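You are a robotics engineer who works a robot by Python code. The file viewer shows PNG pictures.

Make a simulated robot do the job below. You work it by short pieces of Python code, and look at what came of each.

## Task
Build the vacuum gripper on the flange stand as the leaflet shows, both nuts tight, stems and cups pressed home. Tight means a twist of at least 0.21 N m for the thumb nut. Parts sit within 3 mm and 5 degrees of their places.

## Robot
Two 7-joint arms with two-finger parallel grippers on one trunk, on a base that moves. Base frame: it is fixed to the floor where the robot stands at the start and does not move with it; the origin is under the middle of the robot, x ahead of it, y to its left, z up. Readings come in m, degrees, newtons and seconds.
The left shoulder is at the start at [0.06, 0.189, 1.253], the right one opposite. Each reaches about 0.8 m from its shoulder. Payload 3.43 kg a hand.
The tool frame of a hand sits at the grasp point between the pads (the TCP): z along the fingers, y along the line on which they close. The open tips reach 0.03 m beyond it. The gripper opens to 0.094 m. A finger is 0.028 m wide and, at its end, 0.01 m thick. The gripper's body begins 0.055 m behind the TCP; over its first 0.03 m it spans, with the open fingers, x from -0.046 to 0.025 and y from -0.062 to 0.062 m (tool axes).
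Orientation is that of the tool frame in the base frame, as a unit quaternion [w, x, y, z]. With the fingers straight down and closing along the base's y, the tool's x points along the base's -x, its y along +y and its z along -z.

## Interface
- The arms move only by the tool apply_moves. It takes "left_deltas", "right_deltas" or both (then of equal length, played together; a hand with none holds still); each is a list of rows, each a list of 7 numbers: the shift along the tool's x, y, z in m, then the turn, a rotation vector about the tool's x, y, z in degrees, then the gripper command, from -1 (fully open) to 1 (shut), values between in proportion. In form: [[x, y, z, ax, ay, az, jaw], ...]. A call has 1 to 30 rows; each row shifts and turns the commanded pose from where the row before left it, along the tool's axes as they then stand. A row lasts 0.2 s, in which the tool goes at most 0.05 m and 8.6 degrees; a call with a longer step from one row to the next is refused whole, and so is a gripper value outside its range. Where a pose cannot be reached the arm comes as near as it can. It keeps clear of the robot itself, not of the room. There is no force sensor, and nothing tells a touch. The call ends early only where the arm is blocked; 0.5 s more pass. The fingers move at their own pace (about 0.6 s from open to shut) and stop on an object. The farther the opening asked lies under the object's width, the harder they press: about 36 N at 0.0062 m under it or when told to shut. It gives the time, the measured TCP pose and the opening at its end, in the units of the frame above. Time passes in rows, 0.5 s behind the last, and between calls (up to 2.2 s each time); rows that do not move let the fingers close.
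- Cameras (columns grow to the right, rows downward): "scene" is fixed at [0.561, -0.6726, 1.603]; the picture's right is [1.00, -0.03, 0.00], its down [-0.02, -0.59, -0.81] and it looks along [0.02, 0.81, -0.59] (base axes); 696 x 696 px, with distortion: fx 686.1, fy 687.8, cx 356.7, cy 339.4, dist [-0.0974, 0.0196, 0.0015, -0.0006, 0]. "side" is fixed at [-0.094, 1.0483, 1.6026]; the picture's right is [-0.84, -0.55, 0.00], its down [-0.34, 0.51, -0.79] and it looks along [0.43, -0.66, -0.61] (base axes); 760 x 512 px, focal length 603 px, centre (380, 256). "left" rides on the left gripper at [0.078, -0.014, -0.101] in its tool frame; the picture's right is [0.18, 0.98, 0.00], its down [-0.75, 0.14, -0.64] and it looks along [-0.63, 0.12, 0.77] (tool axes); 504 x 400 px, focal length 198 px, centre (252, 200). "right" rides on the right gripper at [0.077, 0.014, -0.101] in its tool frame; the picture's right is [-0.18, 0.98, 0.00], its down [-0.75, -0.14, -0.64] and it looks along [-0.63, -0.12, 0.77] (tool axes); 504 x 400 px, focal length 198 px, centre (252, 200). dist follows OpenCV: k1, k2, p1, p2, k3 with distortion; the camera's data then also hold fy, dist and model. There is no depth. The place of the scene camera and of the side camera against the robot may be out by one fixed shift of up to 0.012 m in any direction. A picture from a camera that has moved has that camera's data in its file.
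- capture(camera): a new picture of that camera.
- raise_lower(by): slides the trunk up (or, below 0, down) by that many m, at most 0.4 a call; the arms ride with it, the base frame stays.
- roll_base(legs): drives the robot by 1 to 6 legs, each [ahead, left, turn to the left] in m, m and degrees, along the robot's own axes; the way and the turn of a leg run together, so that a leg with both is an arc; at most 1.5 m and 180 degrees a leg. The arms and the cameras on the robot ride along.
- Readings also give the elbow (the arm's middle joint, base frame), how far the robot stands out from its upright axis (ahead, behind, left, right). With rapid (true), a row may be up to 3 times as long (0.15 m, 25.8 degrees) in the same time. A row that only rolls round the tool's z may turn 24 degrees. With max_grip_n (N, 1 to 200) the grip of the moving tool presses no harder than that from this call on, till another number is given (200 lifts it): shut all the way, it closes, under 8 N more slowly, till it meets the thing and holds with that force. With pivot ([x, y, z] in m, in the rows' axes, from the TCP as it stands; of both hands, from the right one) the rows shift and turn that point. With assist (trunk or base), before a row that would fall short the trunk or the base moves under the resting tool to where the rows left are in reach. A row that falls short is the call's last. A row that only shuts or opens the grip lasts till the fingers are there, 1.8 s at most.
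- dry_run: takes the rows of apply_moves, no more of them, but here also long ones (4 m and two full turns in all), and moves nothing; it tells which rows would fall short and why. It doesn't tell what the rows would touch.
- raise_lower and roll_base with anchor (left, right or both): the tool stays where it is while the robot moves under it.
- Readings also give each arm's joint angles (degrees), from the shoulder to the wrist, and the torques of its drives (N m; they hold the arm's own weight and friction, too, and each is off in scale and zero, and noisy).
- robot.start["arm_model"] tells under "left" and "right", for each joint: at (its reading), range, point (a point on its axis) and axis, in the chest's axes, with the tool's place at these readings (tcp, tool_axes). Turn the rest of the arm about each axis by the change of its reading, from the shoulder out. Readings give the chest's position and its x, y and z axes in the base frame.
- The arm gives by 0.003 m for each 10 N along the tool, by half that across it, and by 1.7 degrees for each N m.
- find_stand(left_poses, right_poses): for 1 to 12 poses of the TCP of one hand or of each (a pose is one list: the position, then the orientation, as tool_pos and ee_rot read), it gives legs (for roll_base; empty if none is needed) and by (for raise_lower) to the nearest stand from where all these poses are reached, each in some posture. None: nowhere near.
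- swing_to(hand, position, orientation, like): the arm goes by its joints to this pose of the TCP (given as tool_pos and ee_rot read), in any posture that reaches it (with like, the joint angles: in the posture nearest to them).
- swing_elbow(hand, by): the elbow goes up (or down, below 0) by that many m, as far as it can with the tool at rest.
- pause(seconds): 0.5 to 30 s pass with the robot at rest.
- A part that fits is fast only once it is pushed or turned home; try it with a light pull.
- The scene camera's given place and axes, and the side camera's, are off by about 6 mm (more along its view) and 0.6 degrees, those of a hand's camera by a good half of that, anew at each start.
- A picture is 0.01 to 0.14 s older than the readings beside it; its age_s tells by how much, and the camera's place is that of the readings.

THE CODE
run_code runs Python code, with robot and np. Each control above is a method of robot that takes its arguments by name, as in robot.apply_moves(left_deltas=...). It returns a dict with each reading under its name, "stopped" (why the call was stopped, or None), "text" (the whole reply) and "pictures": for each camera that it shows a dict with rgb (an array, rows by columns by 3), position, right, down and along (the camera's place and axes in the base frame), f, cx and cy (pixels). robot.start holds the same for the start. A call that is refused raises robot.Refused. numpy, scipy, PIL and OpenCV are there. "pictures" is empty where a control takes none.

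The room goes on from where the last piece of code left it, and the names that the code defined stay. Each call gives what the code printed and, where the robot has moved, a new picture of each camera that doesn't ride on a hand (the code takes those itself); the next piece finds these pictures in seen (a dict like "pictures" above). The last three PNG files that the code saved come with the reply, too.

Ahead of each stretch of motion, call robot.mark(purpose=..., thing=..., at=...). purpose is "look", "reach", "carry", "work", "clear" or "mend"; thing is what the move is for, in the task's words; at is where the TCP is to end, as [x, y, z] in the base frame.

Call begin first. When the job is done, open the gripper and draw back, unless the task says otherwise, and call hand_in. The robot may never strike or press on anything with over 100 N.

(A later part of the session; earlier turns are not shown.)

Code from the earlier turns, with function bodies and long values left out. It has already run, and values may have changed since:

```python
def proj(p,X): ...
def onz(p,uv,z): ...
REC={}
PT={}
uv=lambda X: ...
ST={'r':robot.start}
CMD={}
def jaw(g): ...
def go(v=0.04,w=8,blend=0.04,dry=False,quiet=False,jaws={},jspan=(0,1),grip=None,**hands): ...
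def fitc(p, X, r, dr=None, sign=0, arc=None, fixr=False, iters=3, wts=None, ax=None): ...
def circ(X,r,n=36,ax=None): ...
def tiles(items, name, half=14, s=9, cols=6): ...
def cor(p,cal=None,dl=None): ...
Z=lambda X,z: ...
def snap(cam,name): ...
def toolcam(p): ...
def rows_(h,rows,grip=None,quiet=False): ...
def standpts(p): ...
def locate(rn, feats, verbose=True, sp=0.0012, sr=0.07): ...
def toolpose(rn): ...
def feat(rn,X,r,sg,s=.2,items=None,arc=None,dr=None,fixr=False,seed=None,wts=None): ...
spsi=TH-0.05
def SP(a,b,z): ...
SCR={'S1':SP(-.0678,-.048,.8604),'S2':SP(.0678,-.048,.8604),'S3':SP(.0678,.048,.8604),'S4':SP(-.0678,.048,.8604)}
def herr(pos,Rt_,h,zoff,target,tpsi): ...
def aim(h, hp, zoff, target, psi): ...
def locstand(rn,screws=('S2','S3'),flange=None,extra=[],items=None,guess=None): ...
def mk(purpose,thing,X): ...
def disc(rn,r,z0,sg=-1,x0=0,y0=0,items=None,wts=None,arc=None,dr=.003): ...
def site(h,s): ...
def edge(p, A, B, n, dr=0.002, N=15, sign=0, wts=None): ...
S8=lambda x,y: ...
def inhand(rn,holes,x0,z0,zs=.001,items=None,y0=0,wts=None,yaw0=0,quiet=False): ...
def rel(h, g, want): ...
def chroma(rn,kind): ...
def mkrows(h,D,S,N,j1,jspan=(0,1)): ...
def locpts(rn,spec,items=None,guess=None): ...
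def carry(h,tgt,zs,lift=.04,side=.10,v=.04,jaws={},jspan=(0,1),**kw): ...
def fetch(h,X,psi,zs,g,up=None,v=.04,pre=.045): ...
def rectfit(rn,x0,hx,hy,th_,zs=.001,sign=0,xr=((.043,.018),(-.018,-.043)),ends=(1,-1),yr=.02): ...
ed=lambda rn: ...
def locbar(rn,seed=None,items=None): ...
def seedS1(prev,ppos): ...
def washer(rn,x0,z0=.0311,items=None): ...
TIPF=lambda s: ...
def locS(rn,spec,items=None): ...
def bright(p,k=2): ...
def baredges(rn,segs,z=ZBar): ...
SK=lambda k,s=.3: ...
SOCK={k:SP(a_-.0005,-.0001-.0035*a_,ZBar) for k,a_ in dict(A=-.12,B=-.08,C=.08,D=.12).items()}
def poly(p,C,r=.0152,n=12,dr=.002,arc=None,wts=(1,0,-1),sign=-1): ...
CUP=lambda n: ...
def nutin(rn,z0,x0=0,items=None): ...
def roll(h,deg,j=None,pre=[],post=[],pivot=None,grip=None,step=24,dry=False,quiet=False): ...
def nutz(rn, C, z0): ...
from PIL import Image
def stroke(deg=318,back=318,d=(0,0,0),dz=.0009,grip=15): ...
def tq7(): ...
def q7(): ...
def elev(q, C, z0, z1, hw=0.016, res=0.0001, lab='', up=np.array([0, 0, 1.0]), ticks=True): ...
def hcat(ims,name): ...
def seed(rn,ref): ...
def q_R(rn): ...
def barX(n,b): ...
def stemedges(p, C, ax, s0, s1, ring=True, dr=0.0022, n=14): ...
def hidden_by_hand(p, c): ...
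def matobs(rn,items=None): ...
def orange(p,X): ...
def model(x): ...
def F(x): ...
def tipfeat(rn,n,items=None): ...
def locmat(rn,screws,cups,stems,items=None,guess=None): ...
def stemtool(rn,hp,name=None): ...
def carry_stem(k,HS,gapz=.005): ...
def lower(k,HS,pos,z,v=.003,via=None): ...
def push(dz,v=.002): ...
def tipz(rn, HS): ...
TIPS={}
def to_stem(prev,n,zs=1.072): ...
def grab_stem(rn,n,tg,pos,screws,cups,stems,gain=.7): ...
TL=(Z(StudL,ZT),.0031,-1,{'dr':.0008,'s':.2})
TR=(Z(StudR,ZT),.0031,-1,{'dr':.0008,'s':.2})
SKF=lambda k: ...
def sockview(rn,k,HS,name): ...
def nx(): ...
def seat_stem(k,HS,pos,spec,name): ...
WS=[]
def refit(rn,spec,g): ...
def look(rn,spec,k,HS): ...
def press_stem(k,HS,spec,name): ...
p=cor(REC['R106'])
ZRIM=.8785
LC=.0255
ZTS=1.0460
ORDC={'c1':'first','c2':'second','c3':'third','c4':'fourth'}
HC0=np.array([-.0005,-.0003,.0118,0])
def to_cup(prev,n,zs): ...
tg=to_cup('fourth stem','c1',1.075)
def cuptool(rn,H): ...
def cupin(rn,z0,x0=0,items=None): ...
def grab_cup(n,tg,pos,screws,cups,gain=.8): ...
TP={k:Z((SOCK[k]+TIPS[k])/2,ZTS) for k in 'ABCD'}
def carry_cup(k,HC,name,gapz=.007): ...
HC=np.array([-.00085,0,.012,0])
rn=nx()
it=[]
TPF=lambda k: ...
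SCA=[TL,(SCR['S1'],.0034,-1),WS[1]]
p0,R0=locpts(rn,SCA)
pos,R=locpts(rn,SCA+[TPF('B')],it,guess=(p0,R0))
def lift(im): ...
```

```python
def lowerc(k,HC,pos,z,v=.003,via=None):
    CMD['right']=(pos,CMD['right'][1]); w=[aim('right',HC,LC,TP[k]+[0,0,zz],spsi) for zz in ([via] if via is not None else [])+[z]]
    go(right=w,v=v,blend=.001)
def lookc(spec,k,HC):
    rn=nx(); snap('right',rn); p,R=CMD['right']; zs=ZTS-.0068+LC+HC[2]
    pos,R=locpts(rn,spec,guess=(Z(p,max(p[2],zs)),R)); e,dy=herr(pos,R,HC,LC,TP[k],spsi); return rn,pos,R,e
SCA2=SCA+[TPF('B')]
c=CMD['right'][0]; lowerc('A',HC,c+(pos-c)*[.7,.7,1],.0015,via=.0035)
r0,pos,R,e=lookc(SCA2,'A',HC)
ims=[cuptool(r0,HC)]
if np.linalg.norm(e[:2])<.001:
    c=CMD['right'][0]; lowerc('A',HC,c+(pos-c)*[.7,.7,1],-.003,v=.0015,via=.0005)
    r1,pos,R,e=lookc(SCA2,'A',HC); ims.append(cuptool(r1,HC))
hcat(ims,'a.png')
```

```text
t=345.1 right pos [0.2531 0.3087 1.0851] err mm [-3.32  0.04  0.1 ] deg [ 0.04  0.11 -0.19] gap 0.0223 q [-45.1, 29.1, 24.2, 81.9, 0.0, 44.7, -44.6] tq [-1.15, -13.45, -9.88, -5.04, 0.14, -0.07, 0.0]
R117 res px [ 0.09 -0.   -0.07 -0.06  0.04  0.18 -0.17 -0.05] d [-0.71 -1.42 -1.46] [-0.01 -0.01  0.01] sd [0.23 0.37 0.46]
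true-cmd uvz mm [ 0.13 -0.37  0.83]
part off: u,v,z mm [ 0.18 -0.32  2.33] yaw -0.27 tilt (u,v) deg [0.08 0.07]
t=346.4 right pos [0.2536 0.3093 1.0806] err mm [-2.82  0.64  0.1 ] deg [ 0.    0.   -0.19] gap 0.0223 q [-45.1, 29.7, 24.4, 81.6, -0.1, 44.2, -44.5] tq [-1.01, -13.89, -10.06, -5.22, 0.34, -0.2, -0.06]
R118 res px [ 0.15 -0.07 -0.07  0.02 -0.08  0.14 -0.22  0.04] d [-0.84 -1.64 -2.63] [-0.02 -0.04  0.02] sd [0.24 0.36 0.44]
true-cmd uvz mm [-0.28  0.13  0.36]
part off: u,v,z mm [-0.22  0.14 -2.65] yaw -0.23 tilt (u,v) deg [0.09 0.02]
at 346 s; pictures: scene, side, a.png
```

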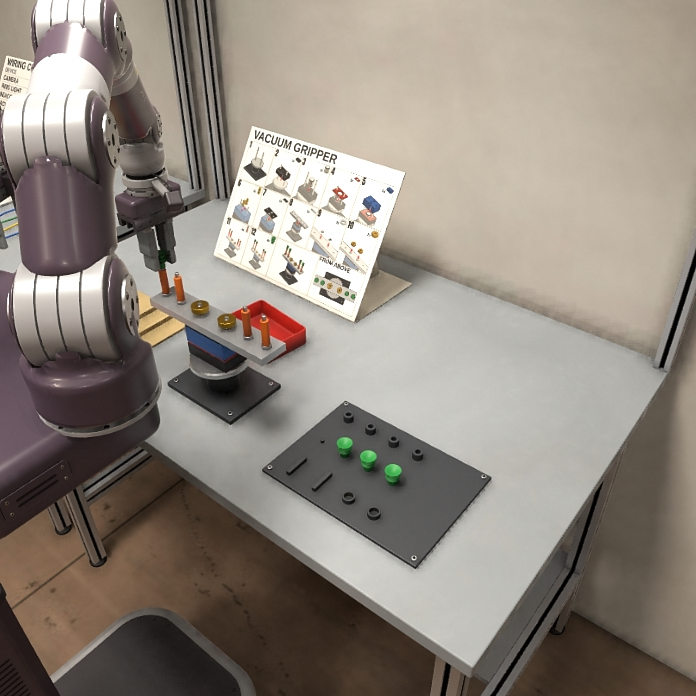

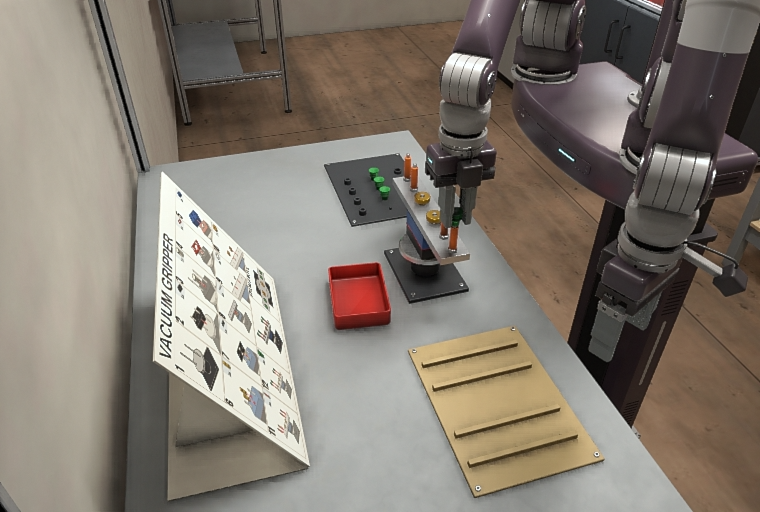

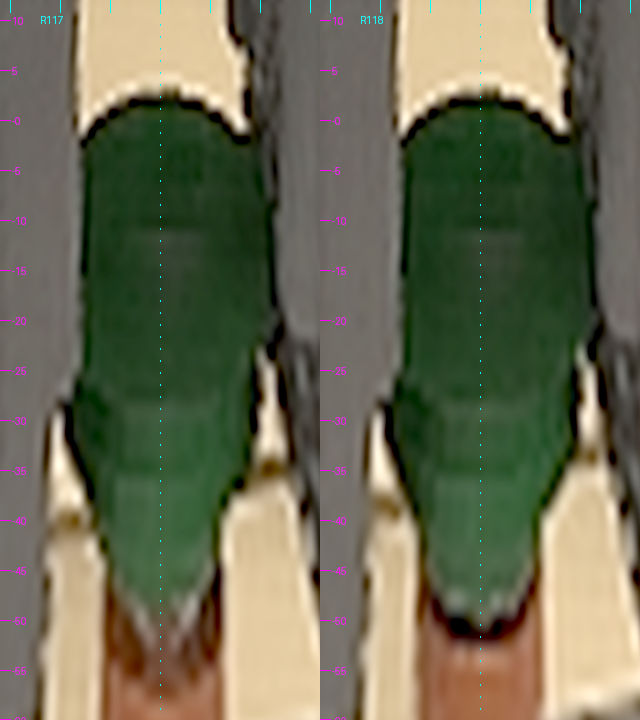

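```python
mk('work','first cup',CMD['right'][0]-[0,0,.0043])
p,R=CMD['right']; go(right=[(p-[0,0,.0065],R)],v=.002,grip=30)
r2,pos,R,e=lookc(SCA2,'A',HC)
push(.004); r3,pos,R,e=lookc(SCA2,'A',HC)
hcat([cuptool(q,HC) for q in(r1,r2,r3)],'a.png')
```

```text
t=347.8 right pos [0.2534 0.3098 1.0765] err mm [-3.02  1.14  2.5 ] deg [ 0.14 -0.29 -0.23] gap 0.0224 q [-45.3, 30.0, 24.7, 81.7, -0.4, 43.4, -44.2] tq [-1.05, -11.21, -7.28, -3.33, 0.39, 0.04, -0.04]
R119 res px [ 0.13 -0.07 -0.03 -0.02 -0.25  0.05 -0.14  0.11] d [-1.84 -2.99 -2.02] [ 0.01 -0.06  0.01] sd [0.23 0.35 0.43]
true-cmd uvz mm [ 0.02 -0.05  2.52]
part off: u,v,z mm [ 0.08  0.21 -6.98] yaw -0.26 tilt (u,v) deg [0.09 0.38]
t=348.4 right pos [0.2532 0.3097 1.0764] err mm [-3.22  1.04  6.4 ] deg [ 0.28 -0.22 -0.23] gap 0.0224 q [-45.2, 30.2, 24.7, 81.5, -0.4, 43.4, -44.3] tq [-1.79, -6.53, -4.44, -2.24, 0.55, -0.25, -0.01]
R120 res px [ 0.1  -0.05  0.01 -0.03 -0.22  0.11 -0.16  0.04] d [-1.92 -2.9  -2.22] [ 0.   -0.05  0.02] sd [0.23 0.35 0.42]
true-cmd uvz mm [ 0.09 -0.15  6.74]
part off: u,v,z mm [ 0.1   0.14 -6.76] yaw -0.27 tilt (u,v) deg [0.02 0.44]
at 348 s; pictures: scene, side, a.png
```

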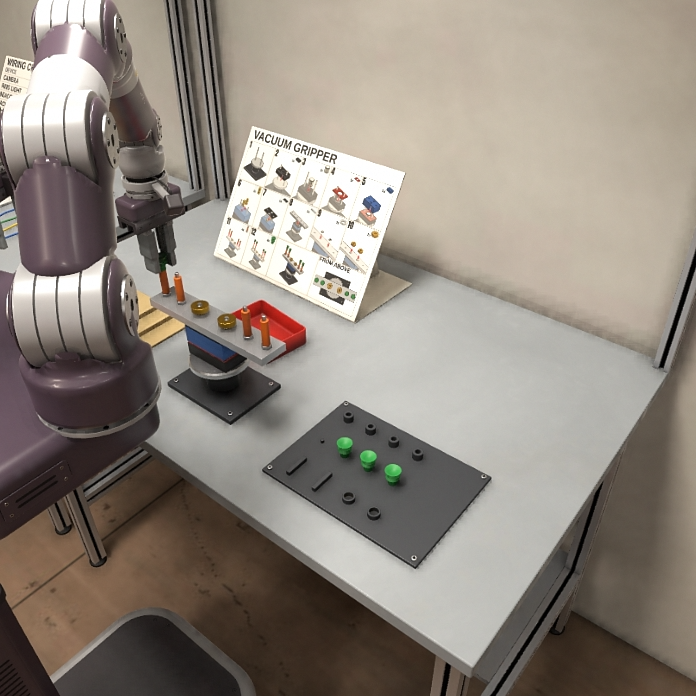

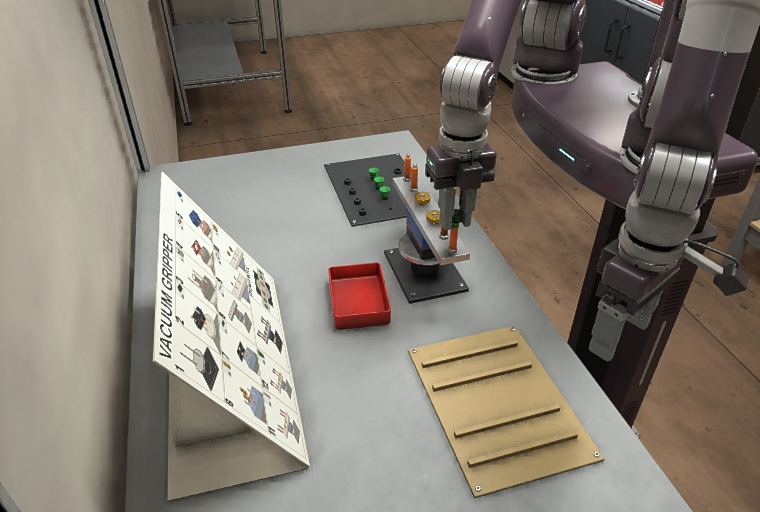

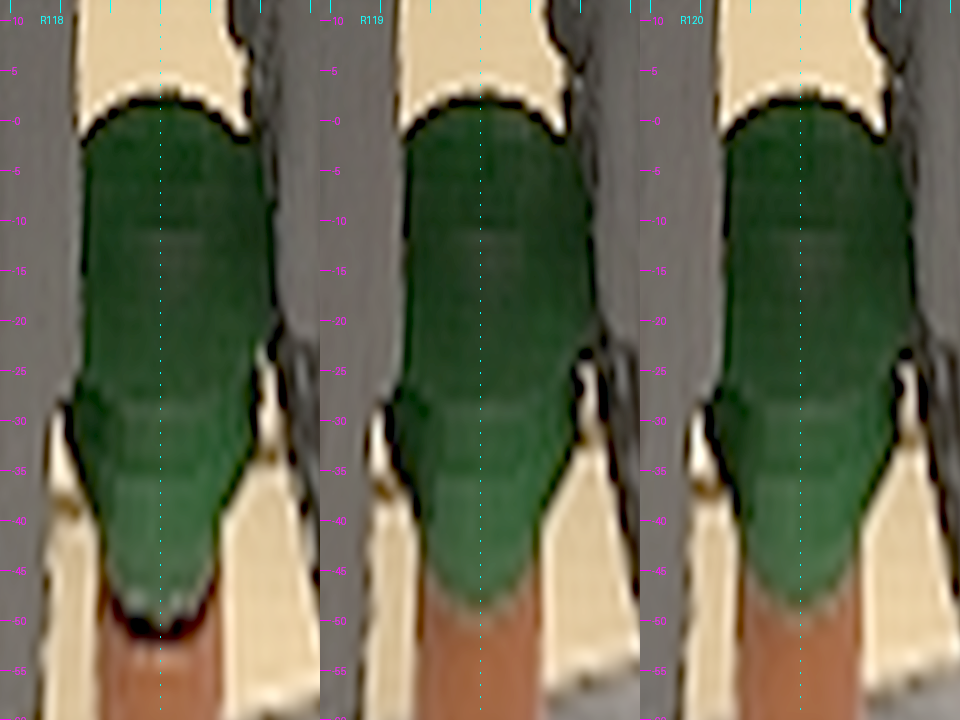

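```python
push(-.0079,v=.004); r4,pos,R,e=lookc(SCA2,'A',HC)
hcat([cuptool(q,HC) for q in(r1,r3,r4)],'a.png')
```

```text
t=349.1 right pos [0.2533 0.3097 1.0764] err mm [-3.12  1.04 -1.5 ] deg [ 0.07 -0.15 -0.23] gap 0.0224 q [-45.2, 29.8, 24.7, 81.8, -0.3, 43.5, -44.3] tq [-0.94, -13.91, -9.72, -4.71, 0.41, 0.13, -0.06]
R121 res px [ 0.06 -0.04  0.02  0.08  0.03 -0.01 -0.21 -0.03] d [-1.97 -2.82 -2.27] [-0.01  0.    0.02] sd [0.22 0.35 0.42]
true-cmd uvz mm [ 0.04 -0.12 -1.09]
part off: u,v,z mm [ 0.09  0.03 -6.69] yaw -0.24 tilt (u,v) deg [0.06 0.21]
at 349 s; pictures: scene, side, a.png
```

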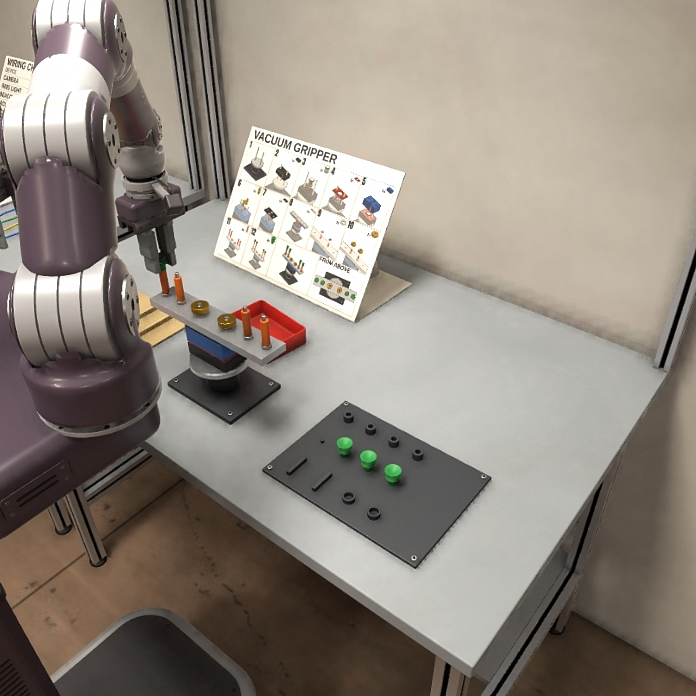

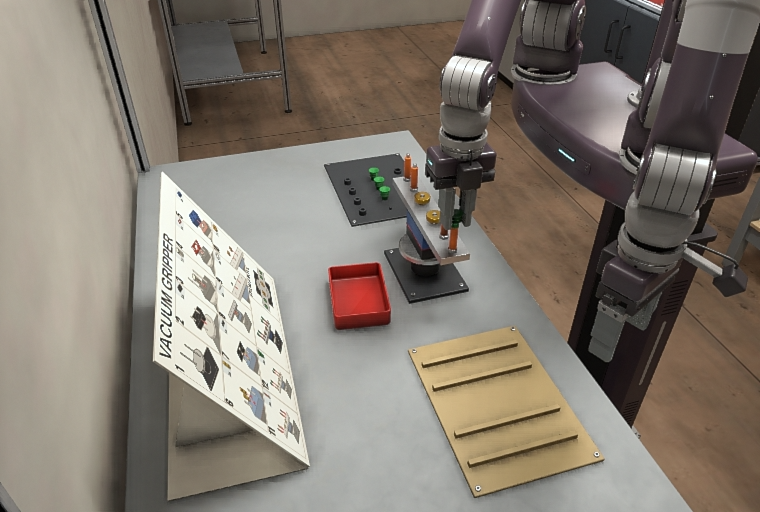

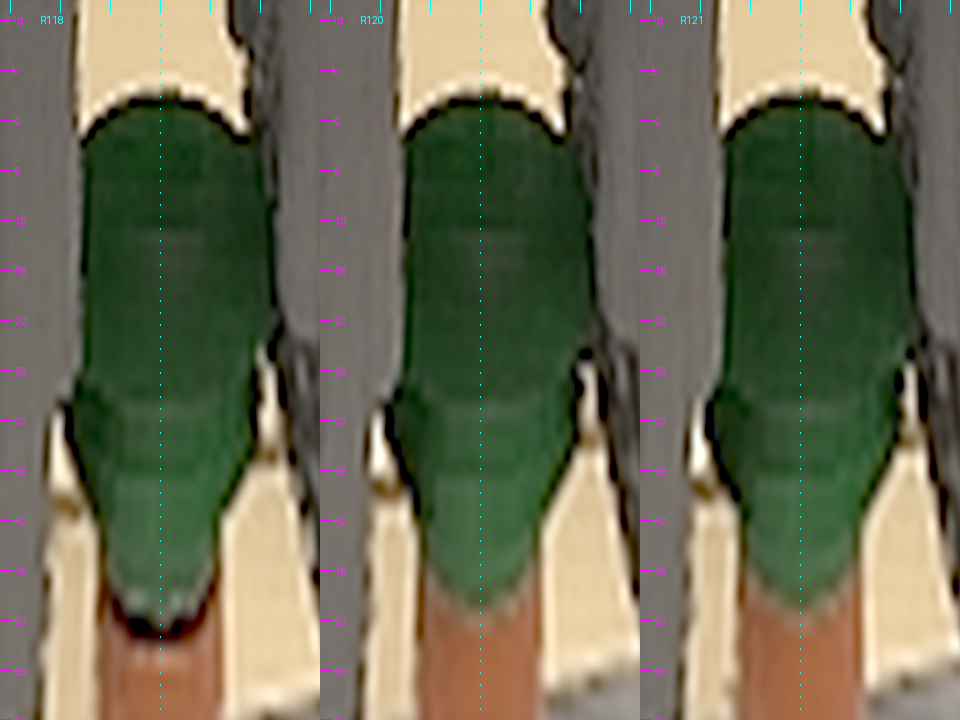

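```python
push(-.0013,v=.002); r5,pos,R,e=lookc(SCA2,'A',HC)
hcat([cuptool(q,HC) for q in(r3,r4,r5)],'a.png')
```

```text
t=349.3 right pos [0.2533 0.3097 1.0765] err mm [-3.12  1.04 -2.7 ] deg [ 0.07 -0.15 -0.23] gap 0.0224 q [-45.2, 29.8, 24.7, 81.8, -0.2, 43.4, -44.4] tq [-1.07, -15.5, -10.61, -4.78, 0.4, 0.5, -0.08]
R122 res px [ 0.04 -0.01  0.06  0.03  0.01  0.01 -0.2  -0.05] d [-1.98 -2.94 -2.09] [-0.    0.01  0.02] sd [0.22 0.35 0.42]
true-cmd uvz mm [ 0.04 -0.13 -2.52]
part off: u,v,z mm [ 0.08  0.   -6.82] yaw -0.24 tilt (u,v) deg [0.07 0.2 ]
at 349 s; pictures: scene, side, a.png
```

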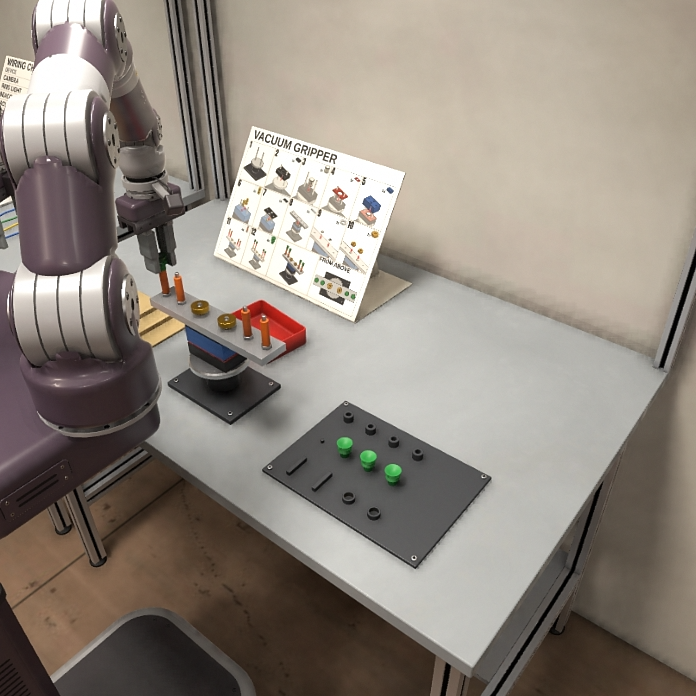

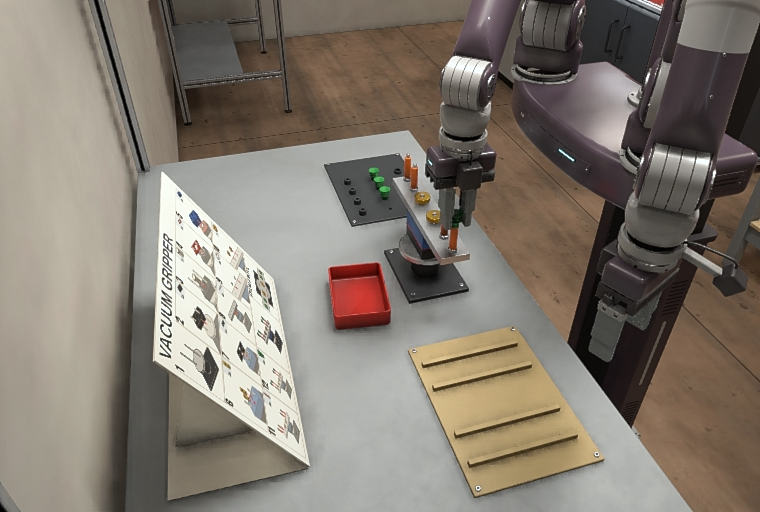

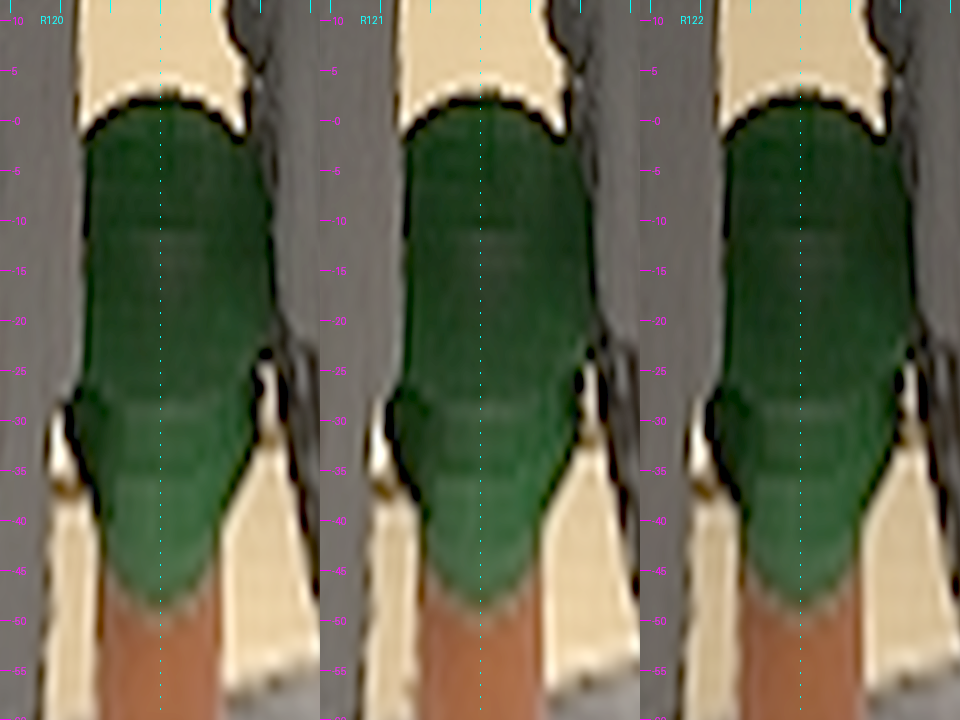

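```python
tg=to_cup('first cup','c2',1.105)
rn=nx(); snap('right',rn)
it=[];pos,R=locmat(rn,['M1','M4'],['c2','c3','c4'],[],it)
print('cup in tool',np.round(R.T@(PT['c2']-pos)*1000,2))
tiles(it,'c.png',half=26,s=4,cols=7)
assert np.linalg.norm(pos-CMD['right'][0])<.004
HC=grab_cup('c2',tg,pos,['M1','M4'],['c2','c3','c4']); print(HC)
```

```text
t=353.9 right pos [0.5541 0.0594 0.9026] err mm [-1.47 -0.88  0.3 ] deg [-0.04 -0.11 -0.23] gap 0.0402 q [14.1, 35.4, 46.0, 92.3, -0.4, 6.3, -103.4] tq [-0.97, -12.77, -7.46, -1.97, 0.06, -0.07, 0.01]
R123 res px [-0.11 -0.21 -0.18  0.26  0.16 -0.02  0.12 -0.01] d [-0.65 -0.58 -1.77] [-0.01 -0.08 -0.04] sd [0.23 0.24 0.31]
true-cmd uvz mm [ 1.31 -1.06 -0.26]
cup in tool [-1.87 -1.32 22.8 ]
R124 res px [ 0.07 -0.06  0.06 -0.18 -0.07  0.4  -0.07 -0.07] d [-1.47 -0.84 -0.19] [ 0.03  0.03 -0.  ] sd [0.19 0.23 0.27]
true-cmd uvz mm [-0.31  0.28 -0.44]
cup in tool [-0.21 -0.01 11.36  0.  ]
t=356.4 right pos [0.5533 0.0609 0.8908] err mm [-2.27  0.62  0.5 ] deg [ 0.04  0.11 -0.08] gap 0.0222 q [13.9, 37.8, 45.8, 90.8, 0.0, 5.5, -103.6] tq [-0.45, -13.01, -7.97, -2.16, 0.07, 0.07, -0.01]
R124 rim in tool [-0.55 -0.05 11.36] 0.12
R125 rim in tool [-1.31 -0.52 11.36] 0.13
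[-0.001  -0.0005  0.0114  0.    ]
at 356 s; pictures: scene, side, c.png, a.png, b.png
```

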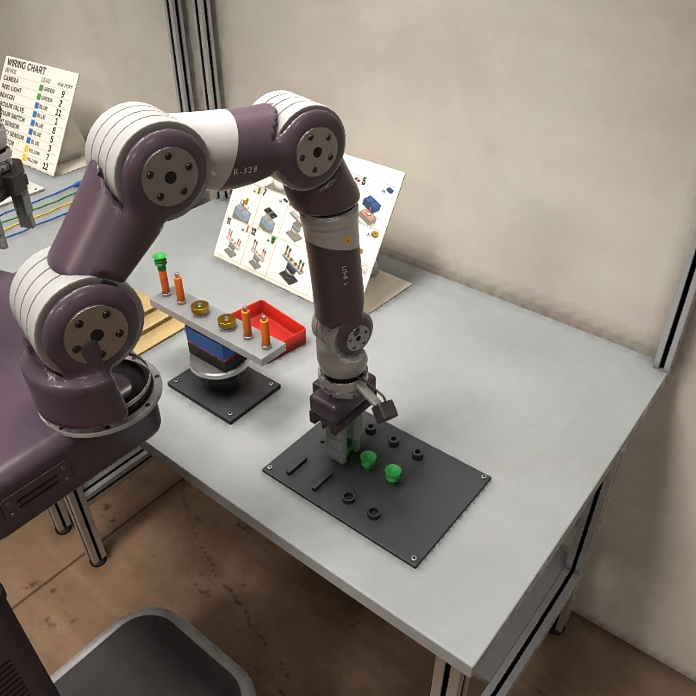

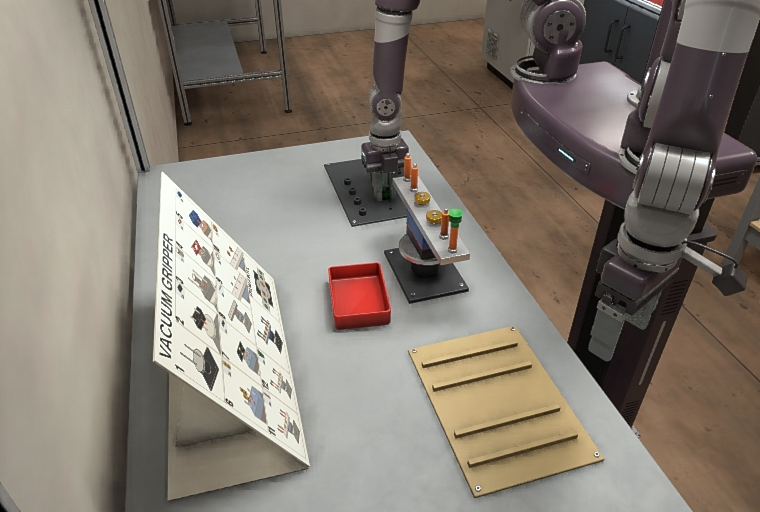

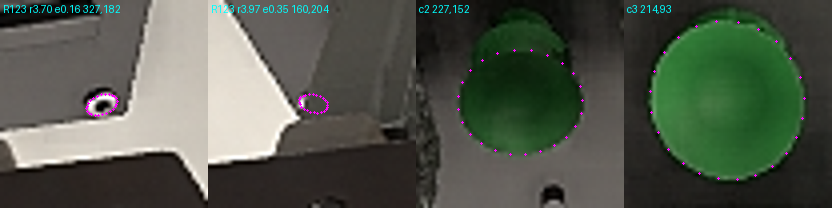

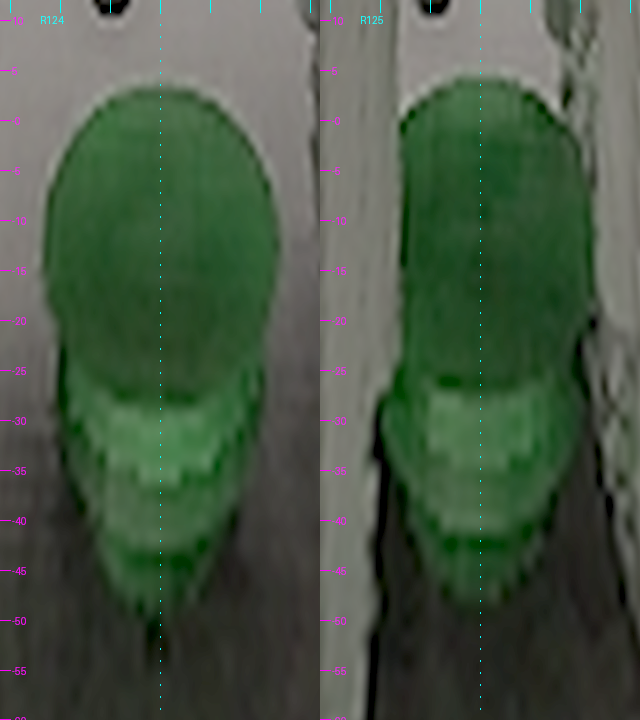

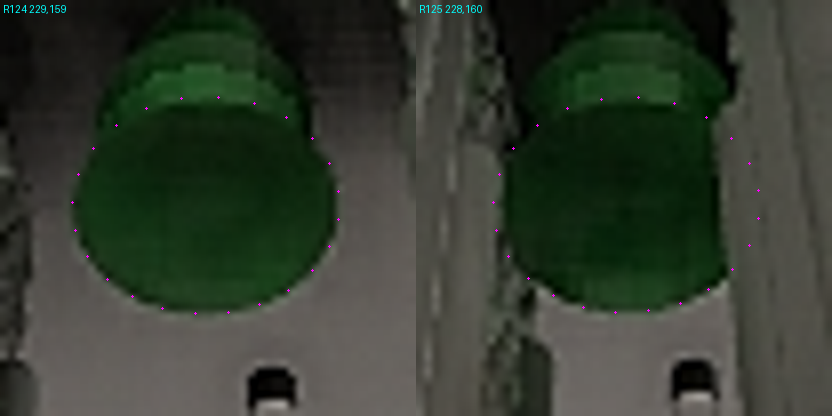

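```python
HC=np.array([-.00100,-.0002,.0114,0])
carry_cup('B',HC,'second cup')
rn=nx(); snap('right',rn); it=[]
SCB=[TL,TR,(SCR['S1'],.0034,-1),WS[1]]
p0,R0=locpts(rn,SCB); pos,R=locpts(rn,SCB,it,guess=(p0,R0))
e,dy=herr(pos,R,HC,LC,TP['B'],spsi)
tiles(it,'a.png',half=20,s=5)
Image.fromarray(REC[rn]['rgb']).resize((1008,800),Image.BICUBIC).save('b.png')
hcat([cuptool('R116',np.array([-.00085,0,.012,0])),cuptool(rn,HC),lift(elev(cor(REC['R116']),TP['A'],.965,1.075,lab='A')),lift(elev(cor(REC[rn]),TP['B'],.965,1.075,lab='B'))],'c.png')
```

```text
t=360.0 right pos [0.282  0.285  1.0889] err mm [-5.03  2.   -1.  ] deg [-0.11  0.04 -0.23] gap 0.0222 q [-41.4, 23.9, 26.0, 88.3, -0.1, 41.7, -48.3] tq [-1.01, -13.57, -9.7, -4.81, 0.2, -0.06, -0.03]
R126 res px [-0.08 -0.04  0.    0.17  0.25 -0.29] d [-2.06 -2.55 -0.92] [ 0.01  0.03 -0.02] sd [0.3  0.63 1.  ]
true-cmd uvz mm [-1.57  0.04 -0.83]
R126 res px [-0.1  -0.03  0.02  0.2   0.28 -0.41] d [-2.08 -2.7  -0.63] [ 0.01  0.04 -0.02] sd [0.3  0.65 1.05]
true-cmd uvz mm [-1.63  0.05 -1.16]
part off: u,v,z mm [-1.53  0.05  5.84] yaw -0.24 tilt (u,v) deg [ 0.15 -0.02]
at 360 s; pictures: scene, side, a.png, b.png, c.png
```

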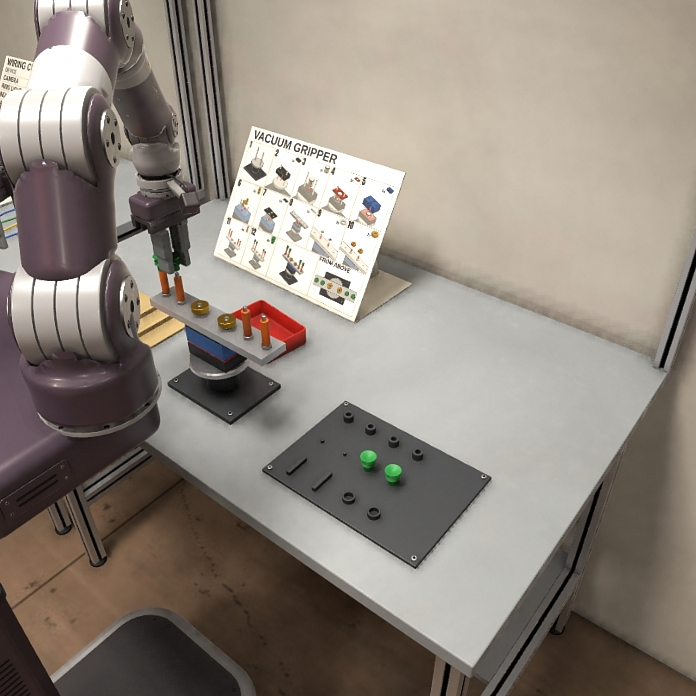

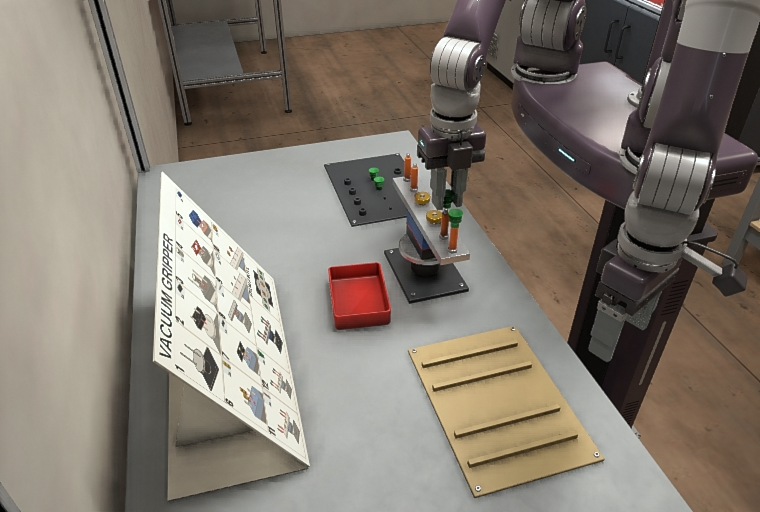

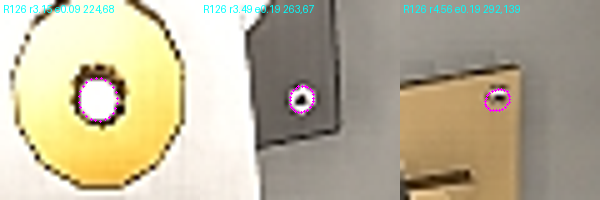

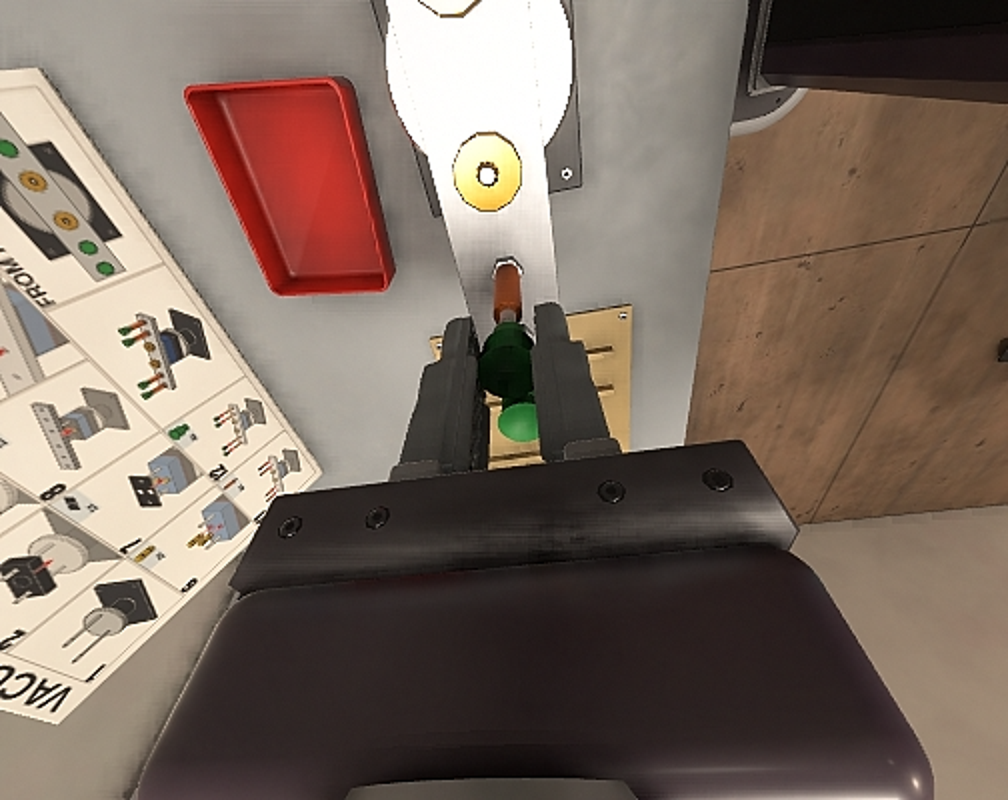

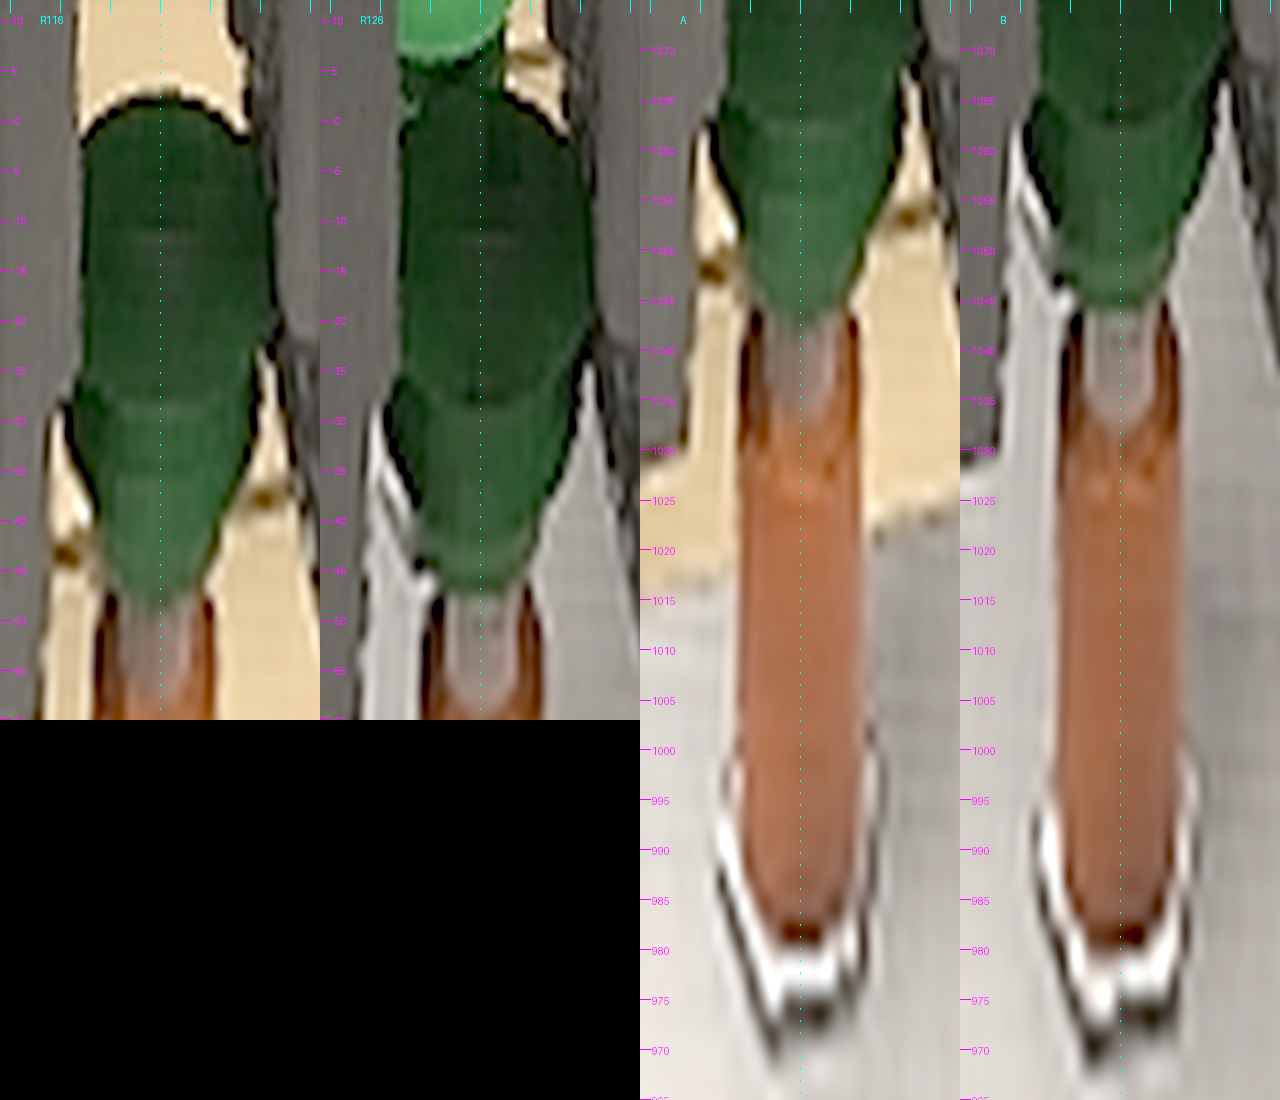

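```python
W2D=('W2',.0016,1,dict(dr=.0012,s=.25,fixr=True,wts=(1,0,0)))
SCB=[TL,(SCR['S1'],.0034,-1),W2D]
pb,Rb=locpts(rn,SCB,guess=(pos,R)); print('change',uv(pb-pos)*1000)
def seat_cup(k,HC,pos,spec,name):
    c=CMD['right'][0]; lowerc(k,HC,c+(pos-c)*[.75,.75,1],.0018,via=.0035)
    r0,pos,R,e=lookc(spec,k,HC)
    if np.linalg.norm(e[:2])>.0011: print('not centred'); hcat([cuptool(r0,HC)],'a.png'); return
    return finish_cup(k,HC,pos,spec,name,r0)
def finish_cup(k,HC,pos,spec,name,r0):
    c=CMD['right'][0]; lowerc(k,HC,c+(pos-c)*[.7,.7,1],-.003,v=.0015,via=.0005)
    t2=ST['r']['right_joint torques'][1]
    r1,pos,R,e=lookc(spec,k,HC); hcat([cuptool(q,HC) for q in(r0,r1)],'a.png')
    sh=np.abs(REC[r1]['rgb'][170:197,246:262].astype(float)-REC[r0]['rgb'][170:197,246:262]).mean()
    if e[2]>-.0017: print('not on'); return
    mk('work',name,CMD['right'][0]-[0,0,.004])
    p,R=CMD['right']; go(right=[(p-[0,0,.0098],R)],v=.0025,grip=30)
    t3=ST['r']['right_joint torques'][1]
    r2,pos,R,e=lookc(spec,k,HC); hcat([cuptool(q,HC) for q in(r0,r1,r2)],'a.png')
    if e[2]>-.0055 or e[2]<-.009: print('not home?'); return
    over=(pos-CMD['right'][0])[2]
    push(-(over+.0021),v=.004); r3,pos,R,e2=lookc(spec,k,HC)
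    print('moved by the pull mm',round((e2[2]-e[2])*1000,2),'j2 torque free',t2,'pressing',t3,'pulling',ST['r']['right_joint torques'][1])
    hcat([cuptool(q,HC) for q in(r0,r1,r2,r3)],'a.png')
if np.linalg.norm((pb-pos)[:2])<.0005: seat_cup('B',HC,(pos+pb)/2,SCB,'second cup')
```

```text
R126 res px [-0.05 -0.06  0.07  0.12 -0.02 -0.11] d [-2.04 -2.63 -0.81] [-0.  0.  0.] sd [0.29 0.6  0.92]
true-cmd uvz mm [-1.59  0.09 -0.95]
change [0.0392 0.0404 0.2023]
t=360.9 right pos [0.2846 0.2853 1.0847] err mm [-2.43  2.3   0.  ] deg [-0.11  0.04 -0.23] gap 0.0222 q [-41.2, 24.3, 26.2, 88.2, -0.1, 41.2, -48.4] tq [-0.94, -13.02, -9.97, -5.19, 0.11, -0.01, -0.02]
R127 res px [-0.06 -0.3   0.09  0.73 -0.02  0.09] d [-2.11 -2.65 -4.52] [-0.11 -0.01  0.04] sd [0.29 0.71 1.04]
true-cmd uvz mm [0.42 0.71 2.13]
part off: u,v,z mm [0.46 0.77 3.93] yaw -0.26 tilt (u,v) deg [0.06 0.09]
t=362.5 right pos [0.2841 0.2845 1.0803] err mm [-2.93  1.5   0.4 ] deg [-0.15 -0.07 -0.23] gap 0.0222 q [-41.3, 24.9, 26.6, 88.1, -0.2, 40.4, -48.3] tq [-1.08, -12.64, -9.78, -5.18, 0.33, -0.2, -0.07]
R128 res px [ 0.01 -0.05  0.    0.03 -0.05  0.12] d [-0.86 -0.86 -1.4 ] [-0.02 -0.01  0.01] sd [0.28 0.56 0.9 ]
true-cmd uvz mm [-0.71  0.22 -1.21]
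part off: u,v,z mm [-0.54  0.23 -4.21] yaw -0.24 tilt (u,v) deg [ 0.25 -0.  ]
t=363.8 right pos [0.2834 0.2853 1.0764] err mm [-3.63  2.3   6.3 ] deg [ 0.03 -0.25 -0.23] gap 0.022 q [-41.3, 25.5, 26.8, 87.8, -0.4, 39.8, -48.1] tq [-1.79, -6.33, -5.08, -3.1, 0.58, -0.77, -0.07]
R129 res px [-0.01 -0.08  0.04  0.05 -0.11  0.14] d [-2.14 -2.32 -2.46] [-0.02 -0.02  0.02] sd [0.27 0.57 0.93]
true-cmd uvz mm [-0.43  0.31  4.69]
part off: u,v,z mm [-0.34  0.45 -8.11] yaw -0.28 tilt (u,v) deg [0.14 0.21]
t=364.4 right pos [0.2835 0.2854 1.0764] err mm [-3.53  2.4  -0.49] deg [-0.08 -0.22 -0.23] gap 0.022 q [-41.3, 25.3, 26.8, 88.0, -0.3, 39.9, -48.2] tq [-1.4, -13.05, -9.74, -5.06, 0.41, -0.37, -0.05]
R130 res px [ 0.03 -0.14 -0.02  0.18 -0.11  0.13] d [-1.4  -1.62 -0.5 ] [-0.06 -0.04  0.02] sd [0.28 0.57 0.9 ]
true-cmd uvz mm [-0.62  0.28 -2.07]
part off: u,v,z mm [-0.49  0.34 -8.09] yaw -0.17 tilt (u,v) deg [0.2 0.1]
moved by the pull mm 0.03 j2 torque free -12.64 pressing -6.33 pulling -13.05
at 364 s; pictures: scene, side, a.png
```

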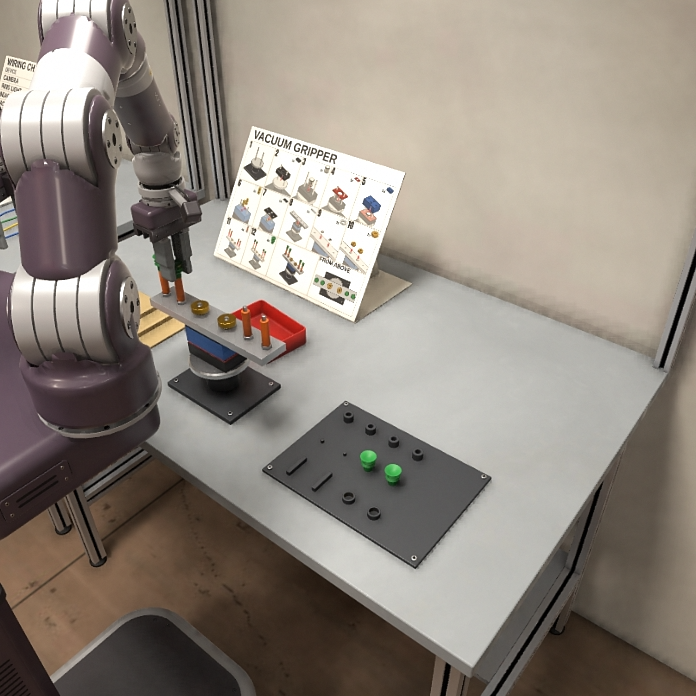

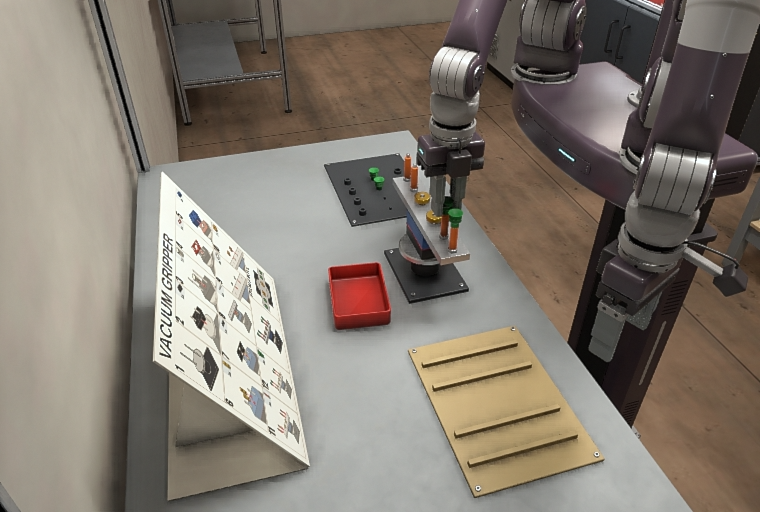

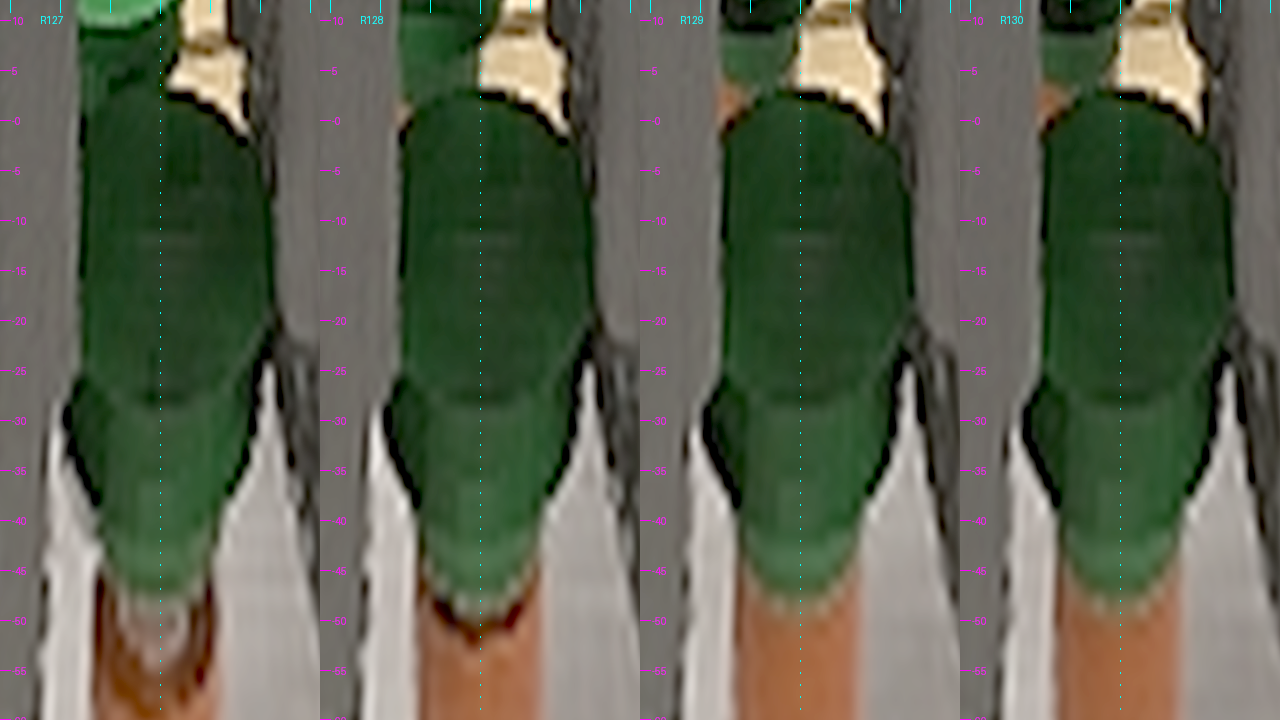

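```python
push(-.0013,v=.002); r5,pos,R,e=lookc(SCB,'B',HC)
hcat([cuptool(q,HC) for q in('R129','R130',r5)],'a.png')
```

```text
t=364.8 right pos [0.2835 0.2853 1.0764] err mm [-3.53  2.3  -1.79] deg [-0.15 -0.07 -0.08] gap 0.022 q [-41.3, 25.2, 26.8, 88.0, -0.3, 39.9, -48.2] tq [-1.29, -14.99, -11.48, -5.73, 0.4, -0.22, -0.06]
R131 res px [ 0.02 -0.11 -0.04  0.13 -0.02  0.1 ] d [-1.47 -1.34 -1.04] [-0.04 -0.02  0.01] sd [0.27 0.56 0.9 ]
true-cmd uvz mm [-0.41  0.26 -2.75]
part off: u,v,z mm [-0.26  0.27 -7.46] yaw -0.13 tilt (u,v) deg [0.24 0.02]
at 365 s; pictures: scene, side, a.png
```

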